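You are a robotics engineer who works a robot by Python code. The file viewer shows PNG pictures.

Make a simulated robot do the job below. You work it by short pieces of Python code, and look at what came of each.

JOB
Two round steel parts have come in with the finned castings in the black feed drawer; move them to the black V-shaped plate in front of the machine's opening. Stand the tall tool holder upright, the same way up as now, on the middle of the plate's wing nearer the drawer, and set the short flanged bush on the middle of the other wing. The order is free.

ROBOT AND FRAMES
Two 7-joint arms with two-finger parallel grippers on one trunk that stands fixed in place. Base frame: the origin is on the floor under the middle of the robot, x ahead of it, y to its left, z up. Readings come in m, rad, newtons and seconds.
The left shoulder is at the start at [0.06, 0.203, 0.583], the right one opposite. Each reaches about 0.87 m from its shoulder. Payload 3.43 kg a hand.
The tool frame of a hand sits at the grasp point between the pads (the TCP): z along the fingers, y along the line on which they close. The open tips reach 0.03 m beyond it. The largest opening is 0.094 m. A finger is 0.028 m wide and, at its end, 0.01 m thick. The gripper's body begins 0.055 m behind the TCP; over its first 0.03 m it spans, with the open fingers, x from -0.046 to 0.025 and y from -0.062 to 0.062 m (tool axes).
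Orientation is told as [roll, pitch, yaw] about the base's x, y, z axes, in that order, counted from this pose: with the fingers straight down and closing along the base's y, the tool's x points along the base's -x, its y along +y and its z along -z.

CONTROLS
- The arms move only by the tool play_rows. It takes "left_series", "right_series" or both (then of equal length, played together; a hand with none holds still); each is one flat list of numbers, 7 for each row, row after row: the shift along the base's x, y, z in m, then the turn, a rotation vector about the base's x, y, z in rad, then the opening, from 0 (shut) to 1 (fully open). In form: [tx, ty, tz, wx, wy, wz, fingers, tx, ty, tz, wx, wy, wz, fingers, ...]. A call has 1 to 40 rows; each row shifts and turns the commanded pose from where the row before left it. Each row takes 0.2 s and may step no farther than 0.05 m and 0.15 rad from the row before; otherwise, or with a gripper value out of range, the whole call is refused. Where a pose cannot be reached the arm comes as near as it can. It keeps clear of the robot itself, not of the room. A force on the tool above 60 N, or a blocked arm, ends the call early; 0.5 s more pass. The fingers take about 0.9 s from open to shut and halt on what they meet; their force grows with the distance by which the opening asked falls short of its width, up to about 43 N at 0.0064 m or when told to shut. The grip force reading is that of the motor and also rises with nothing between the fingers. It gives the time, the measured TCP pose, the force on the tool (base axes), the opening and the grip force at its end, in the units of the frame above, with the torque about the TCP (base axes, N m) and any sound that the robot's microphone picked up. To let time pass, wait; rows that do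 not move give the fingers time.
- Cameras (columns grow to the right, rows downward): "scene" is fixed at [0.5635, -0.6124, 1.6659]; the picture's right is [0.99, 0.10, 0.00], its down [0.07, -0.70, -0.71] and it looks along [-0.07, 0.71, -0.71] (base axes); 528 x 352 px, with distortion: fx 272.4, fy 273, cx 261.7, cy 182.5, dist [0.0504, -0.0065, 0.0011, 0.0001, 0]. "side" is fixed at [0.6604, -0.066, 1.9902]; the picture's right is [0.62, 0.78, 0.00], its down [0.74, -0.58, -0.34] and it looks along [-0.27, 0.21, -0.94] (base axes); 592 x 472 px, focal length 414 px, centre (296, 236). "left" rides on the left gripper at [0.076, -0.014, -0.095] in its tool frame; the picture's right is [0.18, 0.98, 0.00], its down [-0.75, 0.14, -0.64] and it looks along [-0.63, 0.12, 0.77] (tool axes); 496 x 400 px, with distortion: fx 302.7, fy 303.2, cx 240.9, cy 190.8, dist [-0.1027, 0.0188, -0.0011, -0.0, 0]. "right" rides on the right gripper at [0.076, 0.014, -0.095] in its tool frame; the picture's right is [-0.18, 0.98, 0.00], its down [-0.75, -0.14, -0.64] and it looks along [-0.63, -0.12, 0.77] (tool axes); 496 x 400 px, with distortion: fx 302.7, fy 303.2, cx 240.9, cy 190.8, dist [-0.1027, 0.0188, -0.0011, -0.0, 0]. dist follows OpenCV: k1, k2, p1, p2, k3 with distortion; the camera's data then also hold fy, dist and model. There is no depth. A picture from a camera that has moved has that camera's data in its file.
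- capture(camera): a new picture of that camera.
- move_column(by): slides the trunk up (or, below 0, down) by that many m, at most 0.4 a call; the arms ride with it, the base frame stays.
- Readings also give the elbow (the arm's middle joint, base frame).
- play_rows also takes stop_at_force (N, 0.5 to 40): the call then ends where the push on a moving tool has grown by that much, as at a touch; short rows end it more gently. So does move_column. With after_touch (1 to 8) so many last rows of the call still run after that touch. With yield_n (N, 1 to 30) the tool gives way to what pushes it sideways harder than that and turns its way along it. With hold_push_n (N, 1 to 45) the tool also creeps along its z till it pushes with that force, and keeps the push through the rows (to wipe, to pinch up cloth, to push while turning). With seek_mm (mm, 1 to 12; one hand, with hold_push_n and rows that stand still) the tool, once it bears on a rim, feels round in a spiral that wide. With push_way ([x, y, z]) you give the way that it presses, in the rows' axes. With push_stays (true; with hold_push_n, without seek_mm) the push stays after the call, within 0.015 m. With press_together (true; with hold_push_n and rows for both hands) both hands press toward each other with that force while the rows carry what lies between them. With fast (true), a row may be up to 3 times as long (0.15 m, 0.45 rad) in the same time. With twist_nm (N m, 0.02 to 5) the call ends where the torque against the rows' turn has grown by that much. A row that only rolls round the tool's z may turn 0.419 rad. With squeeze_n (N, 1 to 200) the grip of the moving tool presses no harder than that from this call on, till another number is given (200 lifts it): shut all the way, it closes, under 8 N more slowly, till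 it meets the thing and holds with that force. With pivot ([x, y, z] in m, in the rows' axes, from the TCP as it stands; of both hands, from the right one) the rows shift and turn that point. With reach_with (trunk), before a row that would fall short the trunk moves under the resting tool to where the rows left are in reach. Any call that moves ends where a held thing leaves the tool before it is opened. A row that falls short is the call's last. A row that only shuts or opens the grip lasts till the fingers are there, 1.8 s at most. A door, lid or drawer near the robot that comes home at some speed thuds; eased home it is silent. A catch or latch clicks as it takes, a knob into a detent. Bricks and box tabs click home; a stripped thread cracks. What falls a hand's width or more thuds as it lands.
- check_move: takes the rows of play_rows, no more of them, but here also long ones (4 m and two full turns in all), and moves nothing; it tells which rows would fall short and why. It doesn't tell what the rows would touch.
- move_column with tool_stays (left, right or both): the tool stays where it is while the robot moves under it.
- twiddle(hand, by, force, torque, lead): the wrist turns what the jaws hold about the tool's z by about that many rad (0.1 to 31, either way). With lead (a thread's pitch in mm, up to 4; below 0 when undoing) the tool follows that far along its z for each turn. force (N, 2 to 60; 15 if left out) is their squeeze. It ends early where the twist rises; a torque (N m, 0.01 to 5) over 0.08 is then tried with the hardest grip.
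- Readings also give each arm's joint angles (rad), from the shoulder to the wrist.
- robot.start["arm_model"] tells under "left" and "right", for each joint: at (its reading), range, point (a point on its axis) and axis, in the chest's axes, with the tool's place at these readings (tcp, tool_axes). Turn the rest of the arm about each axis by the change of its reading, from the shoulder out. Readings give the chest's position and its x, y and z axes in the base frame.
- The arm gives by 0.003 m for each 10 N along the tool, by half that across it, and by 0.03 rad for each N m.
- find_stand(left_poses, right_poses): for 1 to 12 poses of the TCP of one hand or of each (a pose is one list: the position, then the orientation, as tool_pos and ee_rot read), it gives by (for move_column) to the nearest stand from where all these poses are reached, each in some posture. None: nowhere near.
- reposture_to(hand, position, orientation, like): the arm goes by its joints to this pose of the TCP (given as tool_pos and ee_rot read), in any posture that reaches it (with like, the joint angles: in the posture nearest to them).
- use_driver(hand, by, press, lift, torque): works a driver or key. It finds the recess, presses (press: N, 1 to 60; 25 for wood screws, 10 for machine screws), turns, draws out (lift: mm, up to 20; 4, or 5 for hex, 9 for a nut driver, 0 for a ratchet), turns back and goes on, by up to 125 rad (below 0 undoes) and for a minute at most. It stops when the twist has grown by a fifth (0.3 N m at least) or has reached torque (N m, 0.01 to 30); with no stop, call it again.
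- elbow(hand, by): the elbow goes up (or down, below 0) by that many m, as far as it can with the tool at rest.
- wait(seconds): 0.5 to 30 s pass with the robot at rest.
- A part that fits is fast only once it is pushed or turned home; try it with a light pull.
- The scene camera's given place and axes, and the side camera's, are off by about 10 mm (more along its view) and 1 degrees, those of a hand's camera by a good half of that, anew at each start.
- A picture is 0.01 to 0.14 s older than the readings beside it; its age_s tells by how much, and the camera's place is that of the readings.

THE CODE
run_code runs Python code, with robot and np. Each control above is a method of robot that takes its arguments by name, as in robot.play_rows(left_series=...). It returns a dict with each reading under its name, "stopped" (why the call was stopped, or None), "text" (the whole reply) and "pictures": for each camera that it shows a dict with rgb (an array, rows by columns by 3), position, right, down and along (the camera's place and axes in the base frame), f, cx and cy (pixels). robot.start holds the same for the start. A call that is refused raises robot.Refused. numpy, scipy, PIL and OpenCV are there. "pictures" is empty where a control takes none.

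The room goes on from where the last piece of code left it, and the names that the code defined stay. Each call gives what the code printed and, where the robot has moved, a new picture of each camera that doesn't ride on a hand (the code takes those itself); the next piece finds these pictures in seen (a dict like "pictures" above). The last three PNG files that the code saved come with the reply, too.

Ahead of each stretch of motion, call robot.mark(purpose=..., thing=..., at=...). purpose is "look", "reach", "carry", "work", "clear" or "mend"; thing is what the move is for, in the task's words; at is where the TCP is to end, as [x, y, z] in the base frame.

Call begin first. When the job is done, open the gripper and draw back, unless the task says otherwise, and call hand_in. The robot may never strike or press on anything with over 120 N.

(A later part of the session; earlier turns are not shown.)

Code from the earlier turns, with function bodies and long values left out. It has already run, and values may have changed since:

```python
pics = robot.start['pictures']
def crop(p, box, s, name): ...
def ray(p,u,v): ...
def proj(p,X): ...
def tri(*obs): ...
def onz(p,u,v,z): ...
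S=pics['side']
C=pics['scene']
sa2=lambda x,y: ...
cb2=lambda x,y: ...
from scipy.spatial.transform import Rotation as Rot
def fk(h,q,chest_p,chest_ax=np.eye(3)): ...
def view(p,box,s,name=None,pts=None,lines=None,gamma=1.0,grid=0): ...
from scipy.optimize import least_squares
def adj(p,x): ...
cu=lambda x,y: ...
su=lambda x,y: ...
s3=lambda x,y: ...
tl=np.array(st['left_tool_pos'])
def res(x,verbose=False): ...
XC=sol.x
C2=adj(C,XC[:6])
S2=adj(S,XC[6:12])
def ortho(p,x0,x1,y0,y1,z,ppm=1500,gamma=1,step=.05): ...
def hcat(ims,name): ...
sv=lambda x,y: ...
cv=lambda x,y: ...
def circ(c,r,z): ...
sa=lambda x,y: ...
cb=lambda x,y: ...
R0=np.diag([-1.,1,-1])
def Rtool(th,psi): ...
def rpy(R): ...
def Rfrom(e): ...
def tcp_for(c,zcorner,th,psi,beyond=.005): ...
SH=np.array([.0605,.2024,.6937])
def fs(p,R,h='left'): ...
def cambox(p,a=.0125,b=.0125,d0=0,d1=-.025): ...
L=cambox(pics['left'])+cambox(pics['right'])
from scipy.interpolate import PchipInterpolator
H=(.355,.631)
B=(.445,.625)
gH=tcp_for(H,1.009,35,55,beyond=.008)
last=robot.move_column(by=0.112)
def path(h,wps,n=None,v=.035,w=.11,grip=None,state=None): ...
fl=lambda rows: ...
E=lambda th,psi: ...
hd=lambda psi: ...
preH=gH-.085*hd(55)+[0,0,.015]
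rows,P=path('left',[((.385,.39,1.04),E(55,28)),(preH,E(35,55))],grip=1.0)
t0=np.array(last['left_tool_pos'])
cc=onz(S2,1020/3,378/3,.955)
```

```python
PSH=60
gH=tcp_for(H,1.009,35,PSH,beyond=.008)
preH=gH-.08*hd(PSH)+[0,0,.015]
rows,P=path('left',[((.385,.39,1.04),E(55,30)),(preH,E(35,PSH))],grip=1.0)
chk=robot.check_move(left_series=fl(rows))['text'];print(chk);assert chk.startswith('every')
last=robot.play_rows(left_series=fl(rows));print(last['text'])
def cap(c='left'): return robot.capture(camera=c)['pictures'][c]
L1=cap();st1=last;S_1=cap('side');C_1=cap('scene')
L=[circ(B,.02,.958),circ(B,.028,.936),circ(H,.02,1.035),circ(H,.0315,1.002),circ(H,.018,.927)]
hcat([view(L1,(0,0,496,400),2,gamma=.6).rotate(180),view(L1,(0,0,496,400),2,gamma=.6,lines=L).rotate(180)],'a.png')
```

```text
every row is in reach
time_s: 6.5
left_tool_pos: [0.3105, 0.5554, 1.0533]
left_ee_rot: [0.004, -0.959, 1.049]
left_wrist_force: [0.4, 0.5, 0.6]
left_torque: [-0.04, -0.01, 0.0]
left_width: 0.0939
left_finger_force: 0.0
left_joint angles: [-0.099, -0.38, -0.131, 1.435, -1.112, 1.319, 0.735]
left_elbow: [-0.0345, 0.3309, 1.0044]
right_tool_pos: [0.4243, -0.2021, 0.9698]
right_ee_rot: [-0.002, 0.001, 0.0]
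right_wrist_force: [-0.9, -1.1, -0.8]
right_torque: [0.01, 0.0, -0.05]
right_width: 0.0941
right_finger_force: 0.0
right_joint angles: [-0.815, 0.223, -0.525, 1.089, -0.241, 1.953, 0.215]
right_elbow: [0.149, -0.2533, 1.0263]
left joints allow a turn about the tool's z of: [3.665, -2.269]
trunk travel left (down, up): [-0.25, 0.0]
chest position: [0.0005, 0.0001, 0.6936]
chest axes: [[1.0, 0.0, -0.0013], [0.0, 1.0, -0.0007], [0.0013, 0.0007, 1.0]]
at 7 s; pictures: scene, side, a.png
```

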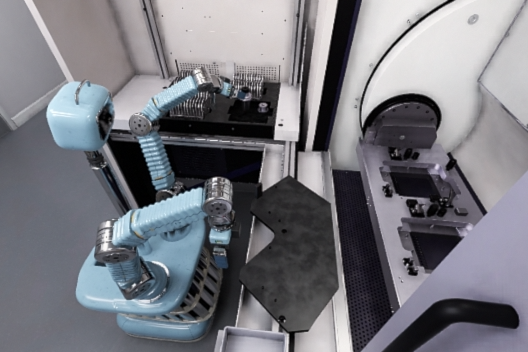

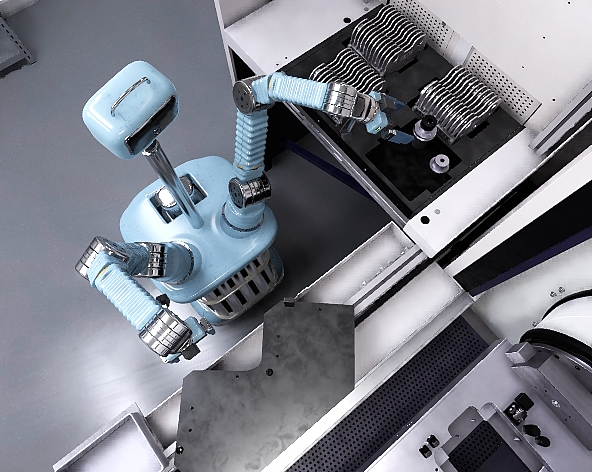

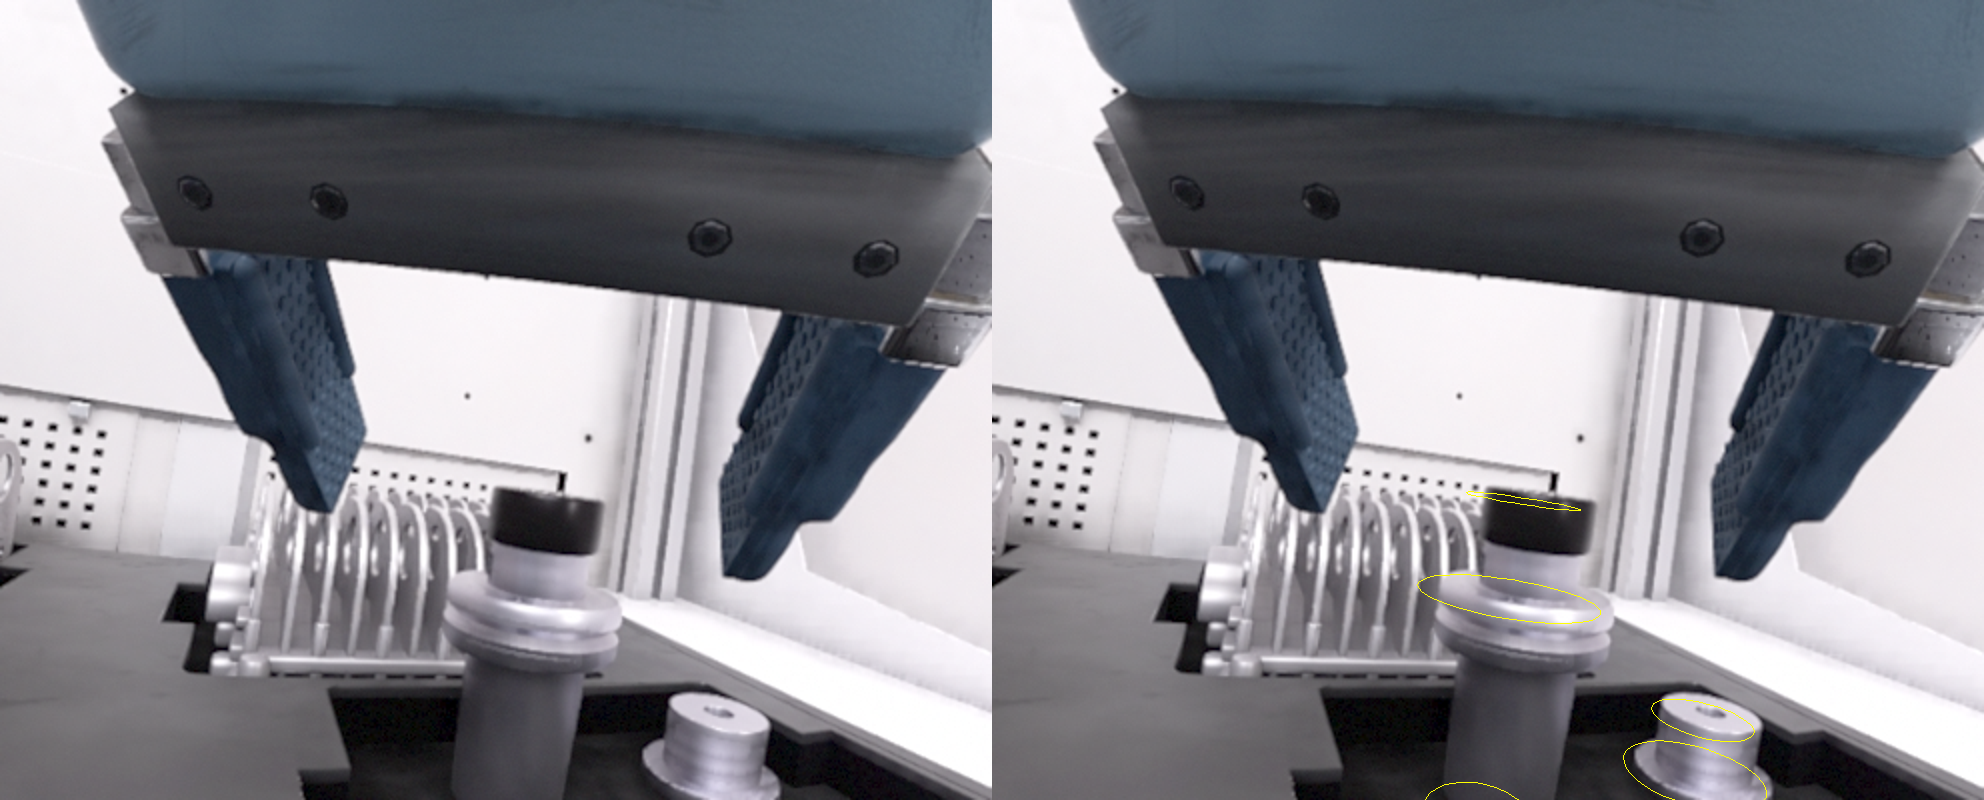

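```python
def fingers(s,h='left',wd=None):
    R=Rfrom(s[h+'_ee_rot']);t=np.array(s[h+'_tool_pos']);w=(wd or s[h+'_width'])/2
    return [[t+R@np.array([x,sg*w,z]) for x,z in((-.014,-.04),(-.014,.03),(.014,.03),(.014,-.04))] for sg in(1,-1)]
view(L1,(80,0,380,270),5,'a.png',gamma=.7,lines=fingers(st1))
hcat([view(adj(S_1,XC[6:12]),(365,85,455,175),10,gamma=.6,lines=fingers(st1)),view(adj(C_1,XC[:6]),(190,60,250,115),15,gamma=.6,lines=fingers(st1))],'b.png')
```

```text
at 7 s; pictures: a.png, b.png
```

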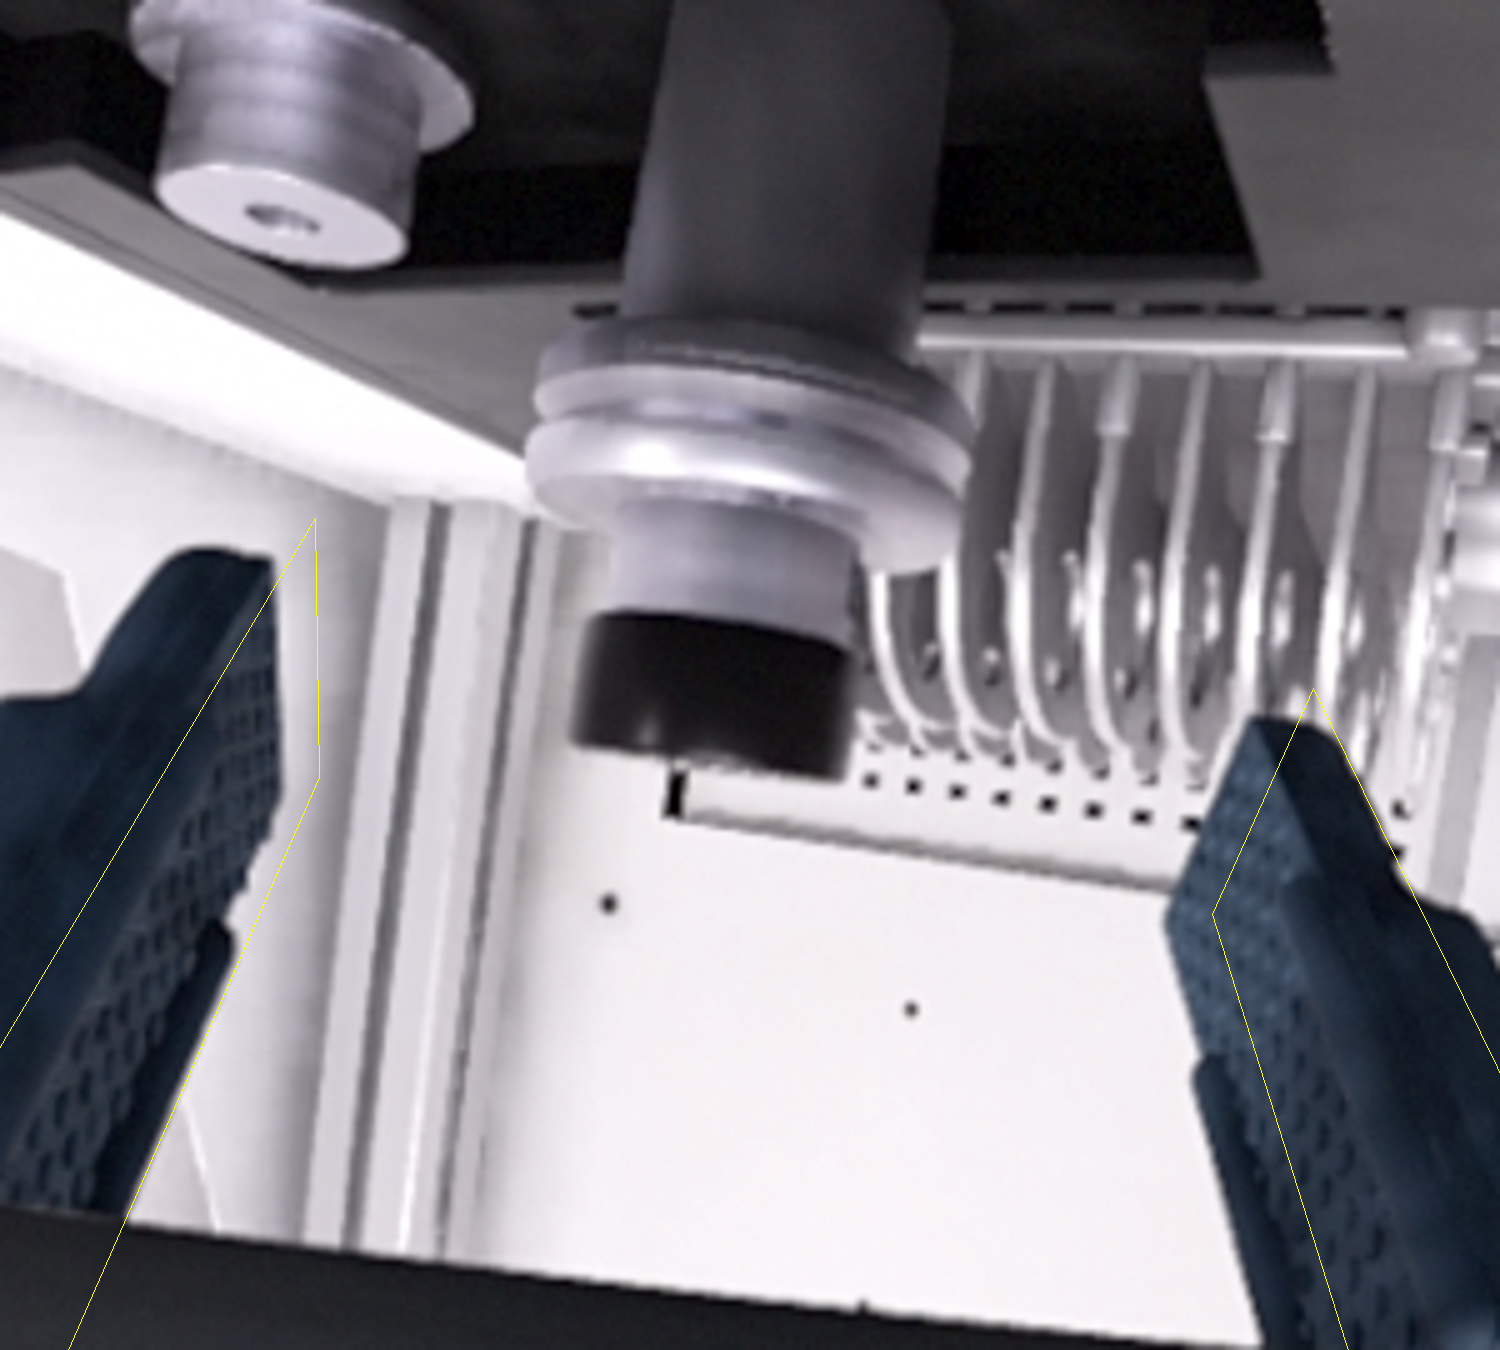

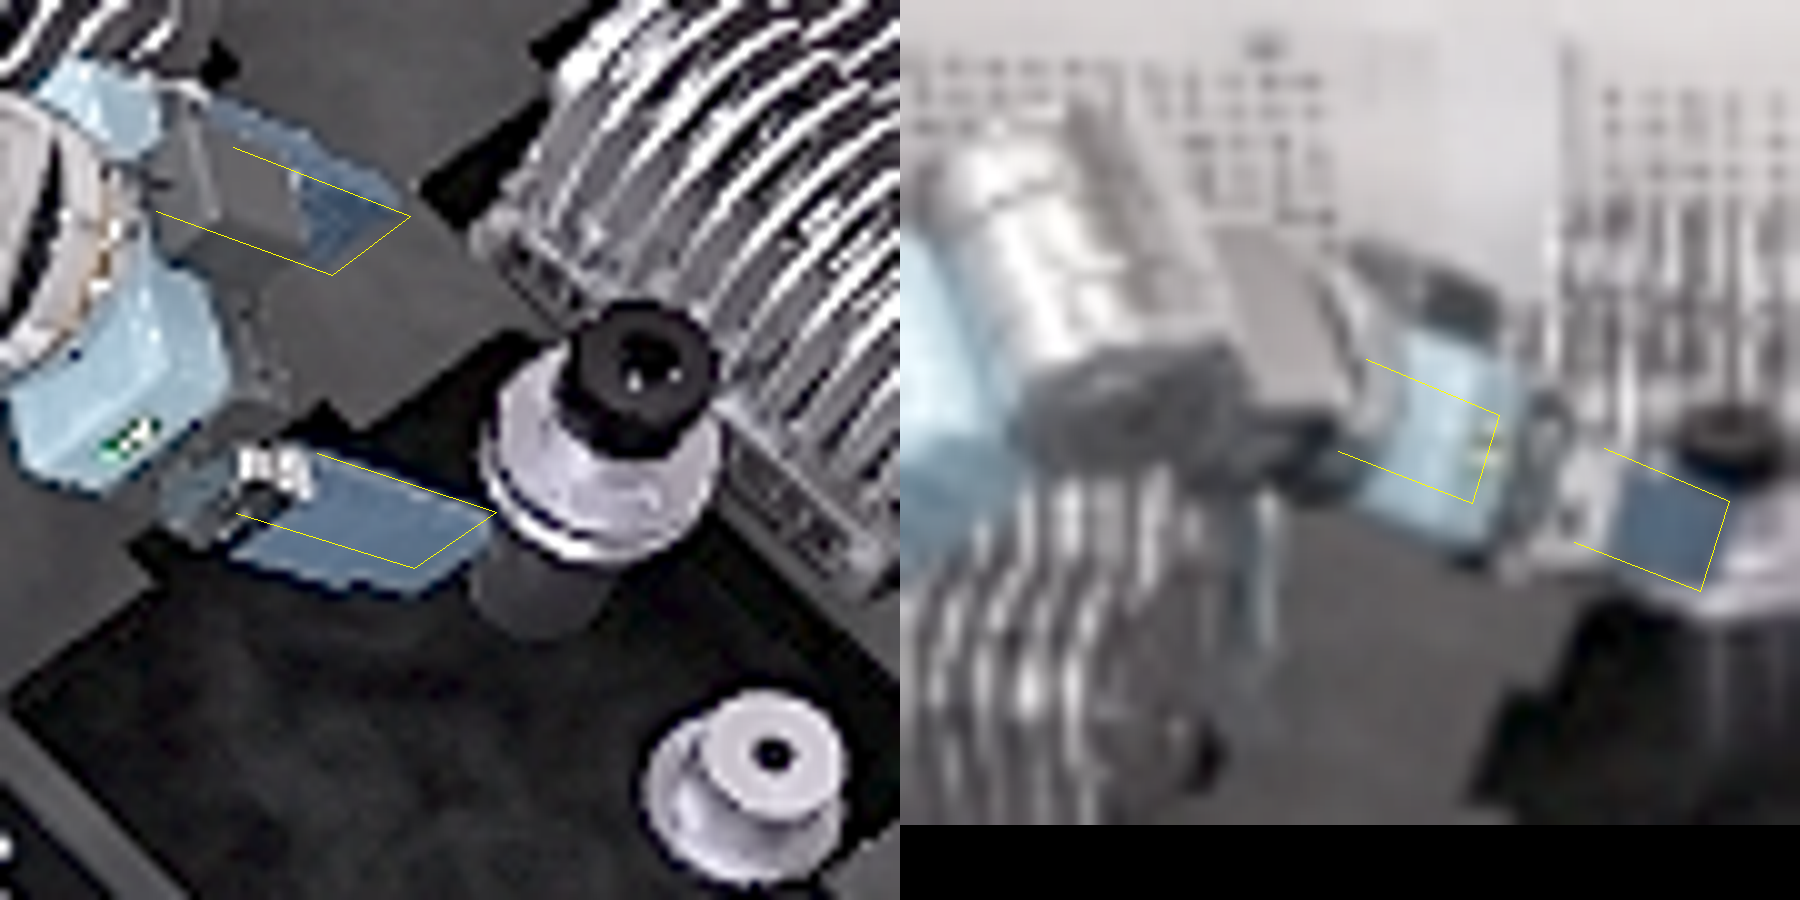

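```python
def adjh(p,x):
    Rc=np.stack([p['right'],p['down'],p['along']],1)
    return adj(p,np.r_[Rc@x[:3],Rc@x[3:6]])
lu=lambda x,y:np.array([80+x/5-.5,y/5-.5])
shared=[(lu(283,217),sv(474,605)[1:],cv(1372,404)[1:]),(lu(710,759),sv(345,215)[1:],cv(1106,162)[1:]),(lu(609,903),s3(1662,299),s3(850,177)),(lu(911,1009),s3(1569,201),s3(786,163)),(lu(863,1308),s3(1633,112),s3(786,101)),(lu(320,293),sv(670,606)[1:],None),(lu(1262,277),sv(213,180)[1:],None)]
R1=Rfrom(st1['left_ee_rot']);t1=np.array(st1['left_tool_pos'])
def res2(x,verbose=False):
    r=list(res(x[:16]));c=adj(C,x[:6]);s=adj(S,x[6:12]);l=adjh(L1,x[16:22]);hw,tz=x[22:24]
    rr=[]
    for X,uv in [((hw,-.047,tz),lu(274,558)),((-hw,-.047,tz),lu(283,797)),((hw,.047,tz),lu(1254,716)),((-hw,.047,tz),lu(1164,922))]:
        rr+=list((proj(l,t1+R1@np.array(X))[0]-uv)/1.)
    for X,uv in [((-hw,.047,tz),(365+403/10-.5,85+213/10-.5)),((hw,.047,tz),(365+325/10-.5,85+266/10-.5)),((-hw,-.047,tz),(365+490/10-.5,85+513/10-.5))]:
        rr+=list((proj(s,t1+R1@np.array(X))[0]-uv)/.7)
    if verbose: print(np.round(rr,1))
    r+=rr
    for a,b,cc in shared:
        ob=[(l,a,1.),(s,b,.4)]+([(c,cc,.5)] if cc is not None else [])
        X,_=tri(*[(p,*uv) for p,uv,w in ob])
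        for _ in range(2):
            f=lambda X:np.concatenate([(proj(p,X)[0]-uv)/w for p,uv,w in ob]);f0=f(X)
            J=np.stack([(f(X+1e-4*e)-f0)/1e-4 for e in np.eye(3)],1);X=X-np.linalg.lstsq(J,f0,rcond=None)[0]
        r+=list(f(X))
        if verbose: print(X,np.round(f(X),1))
    return np.r_[r,x[16:19]/.004,x[19:22]/.008,(hw-.0135)/.001,(tz-.0295)/.001]
sol=least_squares(res2,np.r_[XC,np.zeros(6),.0135,.0295],x_scale=.01);X2=sol.x;print(X2);res2(X2,True)
fixC=lambda p:adj(p,X2[:6]);fixS=lambda p:adj(p,X2[6:12]);fixL=lambda p:adjh(p,X2[16:22])
l=fixL(L1)
def sil(p,uv,c):
    o,d=ray(p,*uv);t=np.dot(np.array(c)-o[:2],d[:2])/np.dot(d[:2],d[:2]);X=o+t*d
    return round(float(np.cross(d[:2]/np.linalg.norm(d[:2]),X[:2]-c)),4),round(float(X[2]),4)
for k,a,b,c in [('nut top',(570,742),(848,779),H),('nut bot',(585,625),(857,655),H),('neck',(612,560),(860,570),H),('flange top',(525,470),(961,535),H),('flange bot',(542,350),(971,420),H),('taper',(622,312),(917,335),H),('taper low',(672,2),(950,30),H),('bush top',(155,187),(408,246),B),('bush low',(176,40),(421,100),B),('bush fl',(131,22),(473,108),B)]:
    print(k,sil(l,lu(*a),c),sil(l,lu(*b),c))
```

```text
[ 0.006  -0.0085 -0.0054 -0.0055 -0.007   0.0031 -0.0057  0.0049 -0.0045 -0.0073 -0.0046 -0.0041  0.055   0.0432  0.0337  0.9187  0.0032 -0.0023 -0.004
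 -0.0059  0.0088  0.0039  0.0134  0.0294]
[ 0.4 -0.3  0.1 -0.3 -0.3  0.2 -0.1  0.5 -0.4  0.2  0.2  0.8 -0.5 -0.3]
[0.4468 0.6281 0.956 ] [-0.3 -0.3  0.1 -0.7  0.2  0. ]
[0.357  0.633  1.0349] [-0.1 -0.2  0.  -0.  -0.4 -0.5]
[0.5271 0.9034 1.0786] [ 0.3  0.2 -0.   0.2  0.3 -0.1]
[0.4102 0.9032 1.0958] [ 0.4  0.6  0.2  0.3 -0.1  0.6]
[0.4105 0.9032 1.1963] [0.6 0.5 0.1 0.3 0.2 0.2]
[0.4808 0.6747 0.9506] [-0.3 -0.3  0.1 -0.6]
[0.2971 0.6735 0.95  ] [-0.1 -0.1 -0.1 -0.3]
nut top (-0.0204, 1.0357) (0.0188, 1.0351)
nut bot (-0.0206, 1.0195) (0.0175, 1.0178)
neck (-0.0181, 1.0101) (0.0162, 1.0061)
flange top (-0.0315, 1.0003) (0.0294, 0.9995)
flange bot (-0.0316, 0.984) (0.0284, 0.9836)
taper (-0.0216, 0.9764) (0.0193, 0.9727)
taper low (-0.0212, 0.9327) (0.0176, 0.9293)
bush top (-0.0186, 0.958) (0.0213, 0.9576)
bush low (-0.0188, 0.9346) (0.0198, 0.9335)
bush fl (-0.0257, 0.9342) (0.0283, 0.933)
at 7 s; pictures: none, as the robot has not moved
```

```python
H=(.3565,.632);B=(.4462,.6278)
gH=tcp_for(H,1.006,35,PSH,beyond=.009)
robot.mark(purpose='reach',thing='tall tool holder',at=fl(gH))
rows,P=path('left',[(gH,E(35,PSH))],n=6,grip=(1.0,.68))
last=robot.play_rows(left_series=fl(rows));print(last['text'])
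L2=cap();st2=last
L=[circ(B,.0195,.957),circ(B,.0275,.933),circ(H,.0195,1.035),circ(H,.0305,1.0)]+fingers(last)
hcat([view(fixL(L2),(0,0,496,400),2,gamma=.6,lines=L).rotate(180),view(fixS(cap('side')),(375,85,465,175),9,gamma=.6)],'a.png')
```

```text
time_s: 8.0
left_tool_pos: [0.3527, 0.6264, 1.0357]
left_ee_rot: [-0.006, -0.961, 1.051]
left_wrist_force: [-0.5, 0.6, 0.2]
left_torque: [0.01, -0.03, 0.03]
left_width: 0.0641
left_finger_force: 0.1
left_joint angles: [-0.101, -0.218, -0.38, 1.267, -0.967, 1.121, 0.602]
left_elbow: [0.0199, 0.3382, 1.0086]
right_tool_pos: [0.4242, -0.202, 0.9698]
right_ee_rot: [-0.002, 0.001, 0.0]
right_wrist_force: [-0.5, 0.5, 0.1]
right_torque: [0.0, 0.02, -0.02]
right_width: 0.0941
right_finger_force: 0.0
right_joint angles: [-0.815, 0.222, -0.525, 1.089, -0.241, 1.951, 0.215]
right_elbow: [0.1463, -0.2525, 1.0271]
left joints allow a turn about the tool's z of: [3.665, -2.443]
trunk travel left (down, up): [-0.25, 0.0]
chest position: [-0.0002, -0.0001, 0.694]
chest axes: [[1.0, 0.0, -0.0015], [0.0, 1.0, -0.0008], [0.0015, 0.0008, 1.0]]
at 8 s; pictures: scene, side, a.png
```

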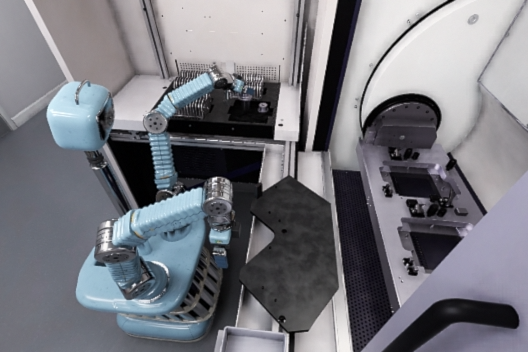

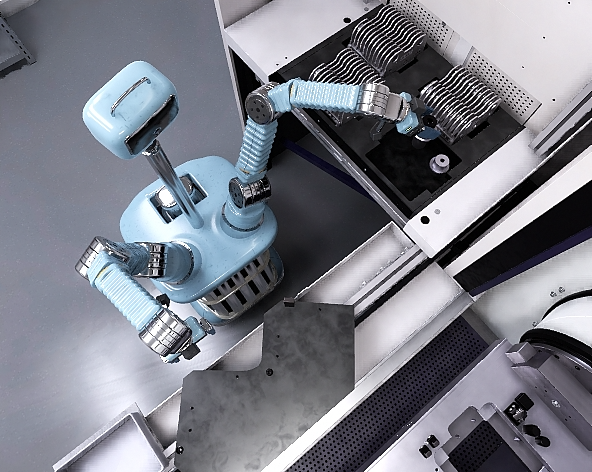

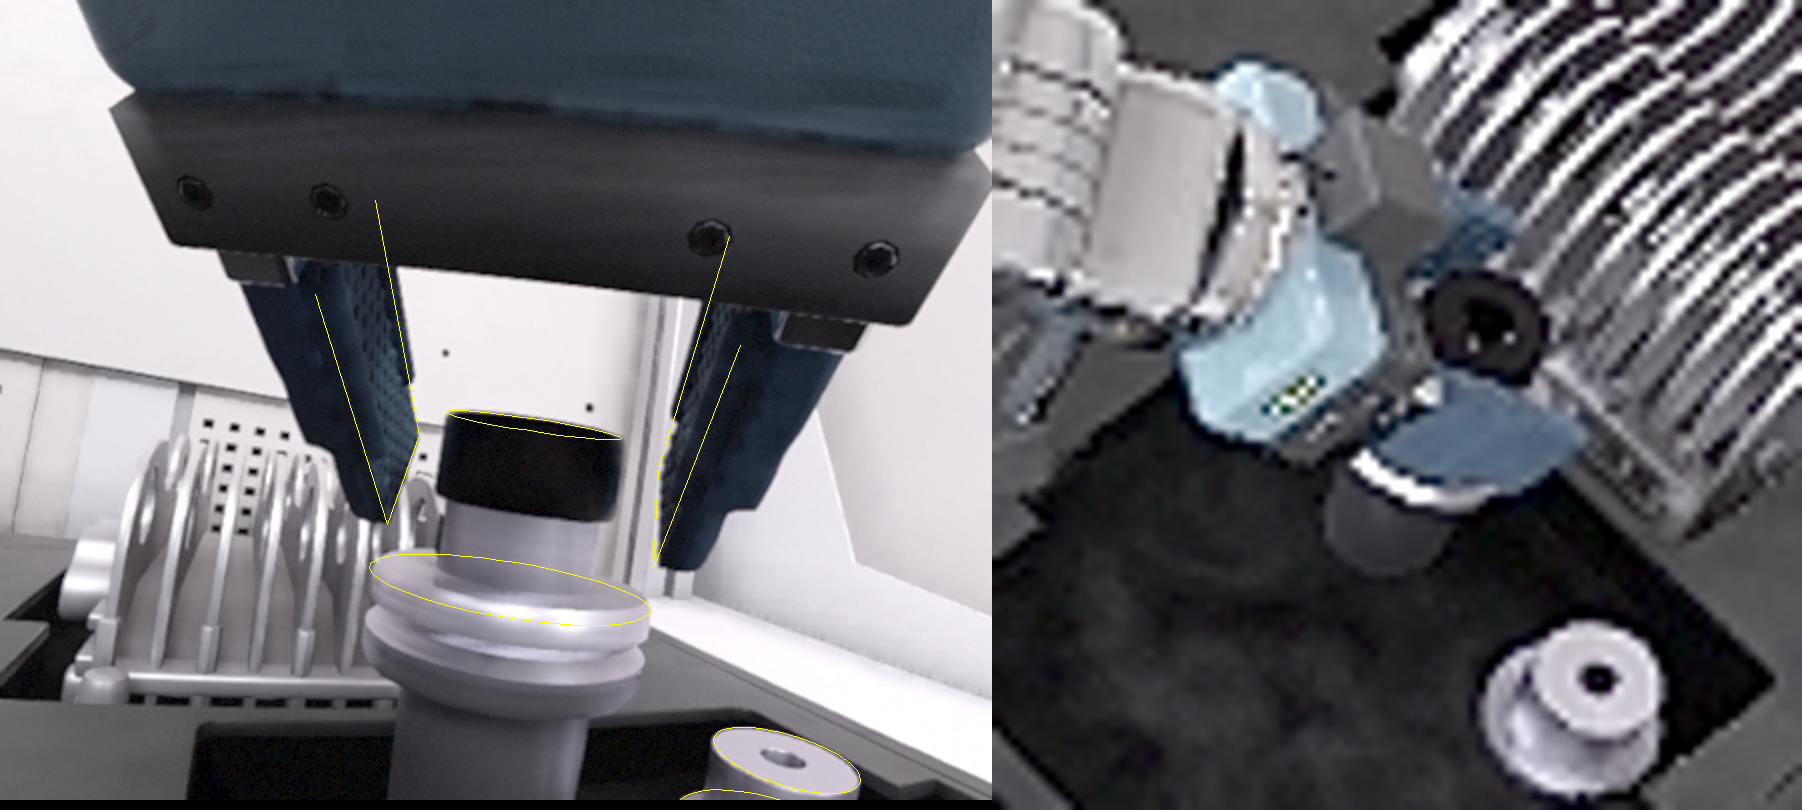

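```python
last=robot.play_rows(left_series=[0,0,0,0,0,0,0.]);print(last['text'])
L3=cap();st3=last
tg=np.array(last['left_tool_pos']);eg=np.array(last['left_ee_rot'])
offH=Rfrom(eg).T@(np.r_[H,.927]-tg)   # holder base in the tool frame
TH=np.array([.612,.008,.9187])
Ey=lambda psi:np.r_[eg[:2],np.radians(psi)]
pH=TH-Rfrom(Ey(-5))@offH;print(pH)
wp=[(tg+[-.003,-.006,.04],eg),((.385,.53,1.092),Ey(50)),((.48,.33,1.09),Ey(25)),((.575,.11,1.072),Ey(2)),(pH+[0,0,.022],Ey(-5))]
rows,P=path('left',wp,v=.032,grip=0.)
print(P,len(rows));print(robot.check_move(left_series=fl(rows))['text'])
view(fixL(L3),(0,0,496,400),2,gamma=.6,lines=L[:4]).rotate(180).save('a.png')
```

```text
time_s: 9.1
left_tool_pos: [0.3527, 0.6261, 1.0359]
left_ee_rot: [-0.006, -0.961, 1.051]
left_wrist_force: [-1.8, -0.7, -0.7]
left_mean force: [-0.3, -0.03, 0.02]
left_torque: [0.1, -0.06, 0.05]
left_width: 0.0406
left_finger_force: 43.1
left_joint angles: [-0.099, -0.218, -0.379, 1.267, -0.967, 1.122, 0.602]
left_elbow: [0.0199, 0.3382, 1.0086]
right_tool_pos: [0.4242, -0.2019, 0.9699]
right_ee_rot: [-0.002, 0.001, 0.0]
right_wrist_force: [0.7, -0.4, -0.3]
right_mean force: [0.14, -0.03, -0.01]
right_torque: [0.03, -0.01, -0.03]
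right_width: 0.0941
right_finger_force: 0.0
right_joint angles: [-0.815, 0.223, -0.525, 1.089, -0.241, 1.953, 0.215]
right_elbow: [0.1478, -0.2539, 1.0258]
left joints allow a turn about the tool's z of: [3.665, -2.443]
trunk travel left (down, up): [-0.25, 0.0]
chest position: [-0.0003, -0.0001, 0.694]
chest axes: [[1.0, 0.0, -0.0013], [0.0, 1.0, -0.0009], [0.0013, 0.0009, 1.0]]
[0.6051 0.009  1.0276]
[[ 0.3527  0.6261  1.0359 -0.006  -0.961   1.051 ]
 [ 0.3518  0.626   1.0423 -0.006  -0.961   1.051 ]
 [ 0.3502  0.6242  1.0608 -0.006  -0.961   1.051 ]
 [ 0.3499  0.6184  1.0776 -0.006  -0.961   1.0499]
 [ 0.3574  0.5965  1.0854 -0.006  -0.961   1.0115]
 [ 0.3711  0.5629  1.0903 -0.006  -0.961   0.9419]
 [ 0.385   0.5301  1.092  -0.006  -0.961   0.8729]
 [ 0.3973  0.5021  1.092  -0.006  -0.961   0.8136]
 [ 0.4102  0.4743  1.0918 -0.006  -0.961   0.7524]
 [ 0.4237  0.4465  1.0916 -0.006  -0.961   0.6901]
 [ 0.4373  0.4188  1.0913 -0.006  -0.961   0.6275]
 [ 0.451   0.3911  1.091  -0.006  -0.961   0.5656]
 [ 0.4644  0.3633  1.0906 -0.006  -0.961   0.5052]
 [ 0.4775  0.3355  1.0901 -0.006  -0.961   0.4473]
 [ 0.4903  0.3075  1.0894 -0.006  -0.961   0.3913]
 [ 0.5032  0.2795  1.0882 -0.006  -0.961   0.3354]
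 [ 0.5162  0.2514  1.0865 -0.006  -0.961   0.2801]
 [ 0.529   0.2233  1.0843 -0.006  -0.961   0.2261]
 [ 0.5415  0.1951  1.0817 -0.006  -0.961   0.1739]
 [ 0.5534  0.1669  1.0787 -0.006  -0.961   0.1242]
 [ 0.5646  0.1385  1.0755 -0.006  -0.961   0.0776]
 [ 0.575   0.11    1.072  -0.006  -0.961   0.0349]
 [ 0.5845  0.0813  1.0673 -0.006  -0.961  -0.0039]
 [ 0.5932  0.0525  1.0608 -0.006  -0.961  -0.0395]
 [ 0.5999  0.0283  1.0547 -0.006  -0.961  -0.0668]
 [ 0.6038  0.0138  1.0509 -0.006  -0.961  -0.0823]
 [ 0.6051  0.009   1.0496 -0.006  -0.961  -0.0873]] 26
every row is in reach
at 9 s; pictures: scene, side, a.png
```

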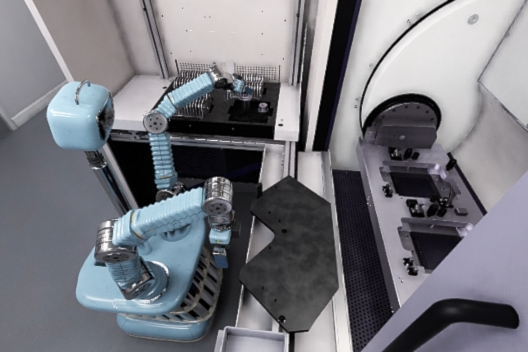

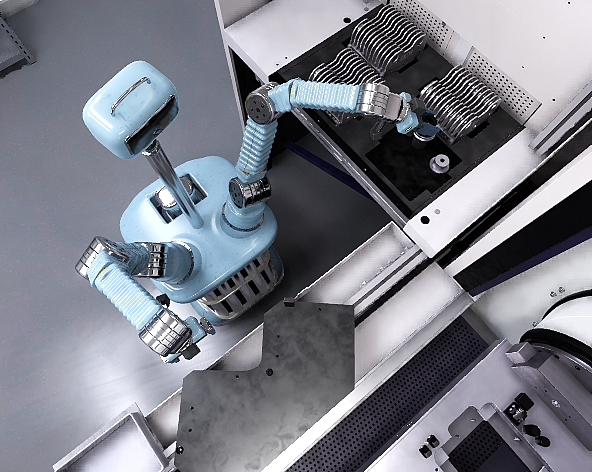

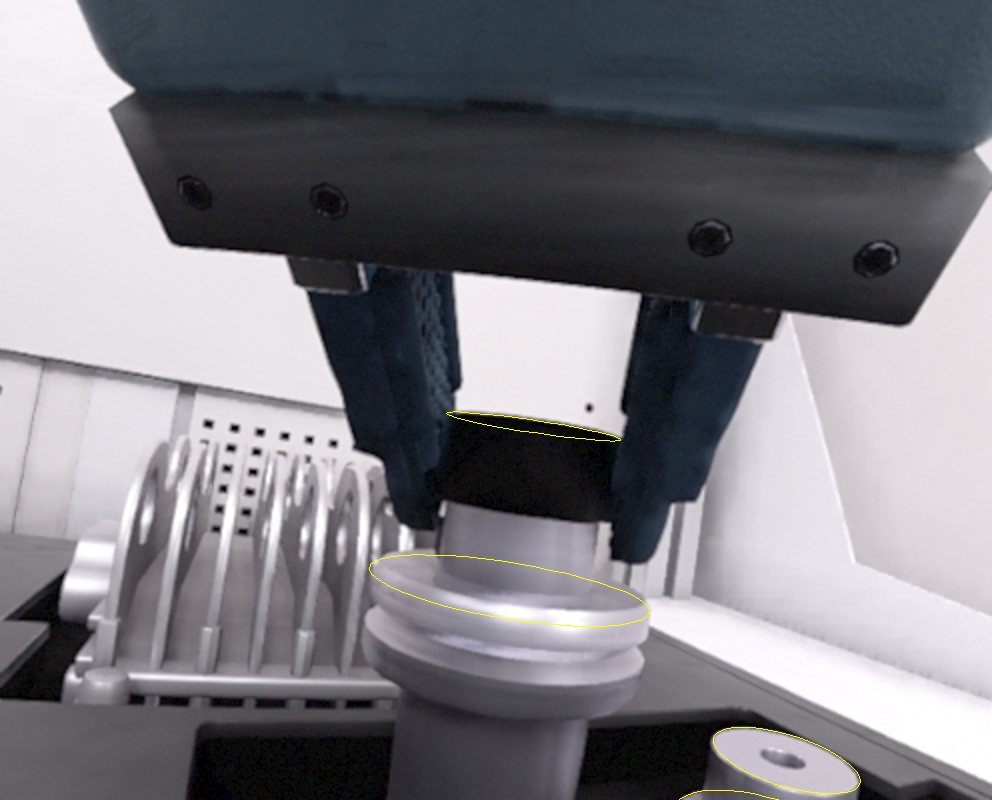

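```python
robot.mark(purpose='carry',thing='tall tool holder',at=fl(pH))
last=robot.play_rows(left_series=fl(rows));print(last['text'])
L4=cap();st4=last
def held(s,Ls,s0):
    Ra=Rfrom(s0['left_ee_rot']);Rb=Rfrom(s['left_ee_rot'])
    return [(np.array(l)-s0['left_tool_pos'])@Ra@Rb.T+s['left_tool_pos'] for l in Ls]
HL=[circ(H,.0195,1.035),circ(H,.0305,1.0),circ(H,.019,.927)]
Lh=held(last,HL,st3)
hcat([view(fixL(L4),(0,0,496,400),2,gamma=.6,lines=Lh).rotate(180),view(fixC(cap('scene')),(240,150,340,250),8,gamma=.6,lines=Lh)],'a.png')
```

```text
time_s: 11.2
left_tool_pos: [0.4196, 0.4486, 1.0892]
left_ee_rot: [-0.001, -0.963, 0.699]
left_wrist_force: [0.5, -0.1, 0.6]
left_torque: [0.02, 0.01, 0.01]
left_width: 0.0
left_finger_force: 33.4
left_joint angles: [-0.246, -0.178, -0.03, 1.244, -0.991, 1.33, 0.611]
left_elbow: [0.0351, 0.3288, 1.0166]
right_tool_pos: [0.4245, -0.2025, 0.9695]
right_ee_rot: [0.0, 0.001, 0.0]
right_wrist_force: [0.4, 0.2, -1.0]
right_torque: [0.0, 0.03, 0.01]
right_width: 0.0941
right_finger_force: 0.1
right_joint angles: [-0.815, 0.222, -0.525, 1.091, -0.241, 1.951, 0.215]
right_elbow: [0.1426, -0.2551, 1.026]
left joints allow a turn about the tool's z of: [3.665, -2.443]
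trunk travel left (down, up): [-0.25, 0.0]
chest position: [-0.0, -0.0005, 0.6941]
chest axes: [[1.0, 0.0001, -0.0017], [-0.0001, 1.0, -0.0003], [0.0017, 0.0003, 1.0]]
stopped in row 9 (left hand): the held thing left the tool; the commanded pose is now the measured one
at 11 s; pictures: scene, side, a.png
```

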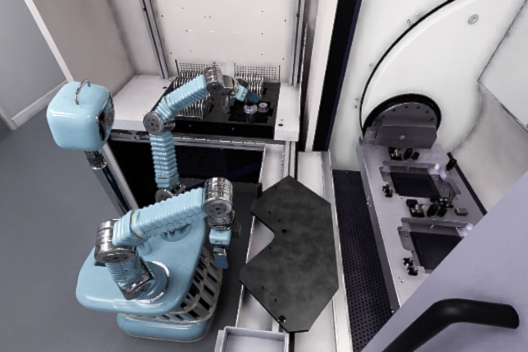

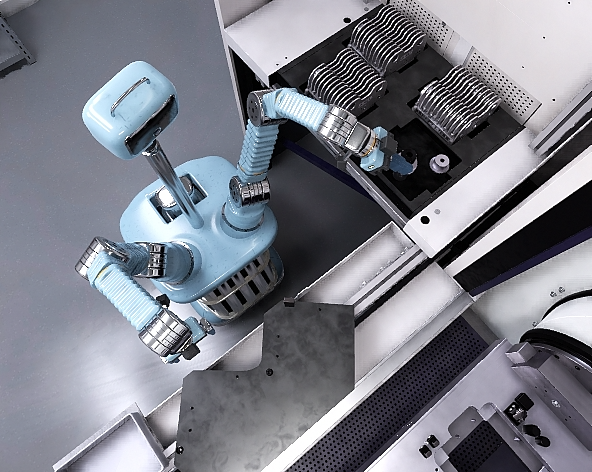

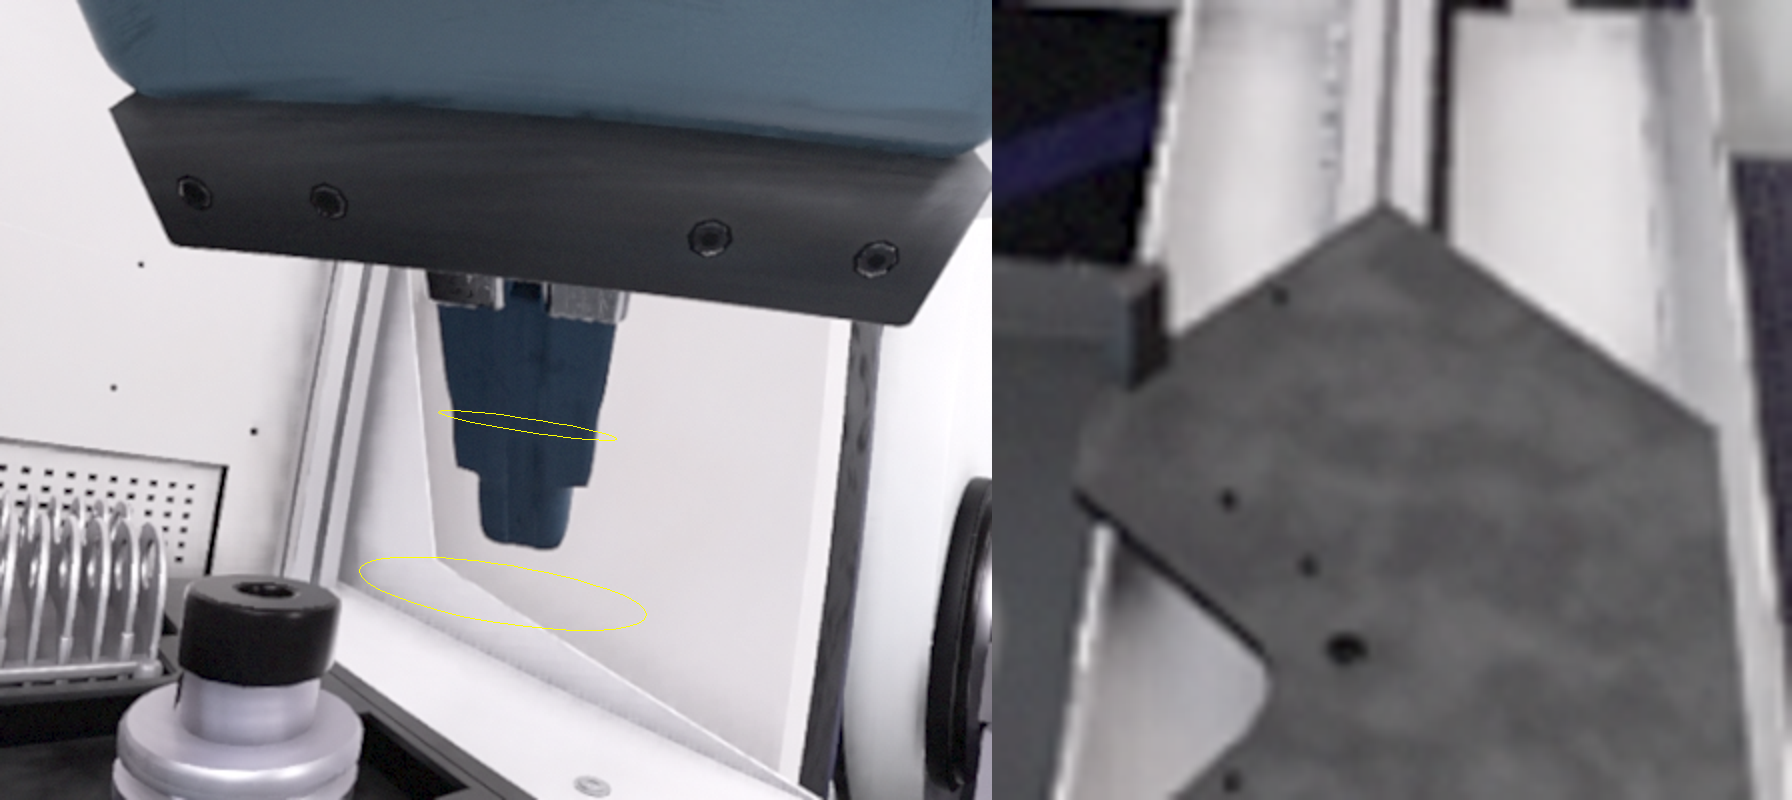

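```python
S_4=fixS(cap('side'));C_4=fixC(cap('scene'));l4=fixL(L4)
ru=lambda x,y:(495.5-x/2,399.5-y/2)
print(onz(l4,*ru(267,591),1.035))
H2=onz(l4,*ru(267,591),1.035)[:2]
L=[circ(B,.0195,.957),circ(B,.0275,.933),circ(H2,.02,1.035),circ(H2,.0305,1.0),circ(H2,.019,.928)]
hcat([view(S_4,(375,120,465,200),10,gamma=.55,lines=L),view(C_4,(225,80,285,133),15,gamma=.55,lines=L)],'a.png')
view(l4,(280,0,480,150),6,gamma=.7,lines=L).rotate(180).save('b.png')
hcat([view(fixL(L3),(140,20,360,280),4,gamma=.45).rotate(180),view(fixL(L2),(100,20,380,280),4,gamma=.45).rotate(180)],'c.png')
```

```text
[0.4034 0.5231 1.035 ]
at 11 s; pictures: a.png, b.png, c.png
```

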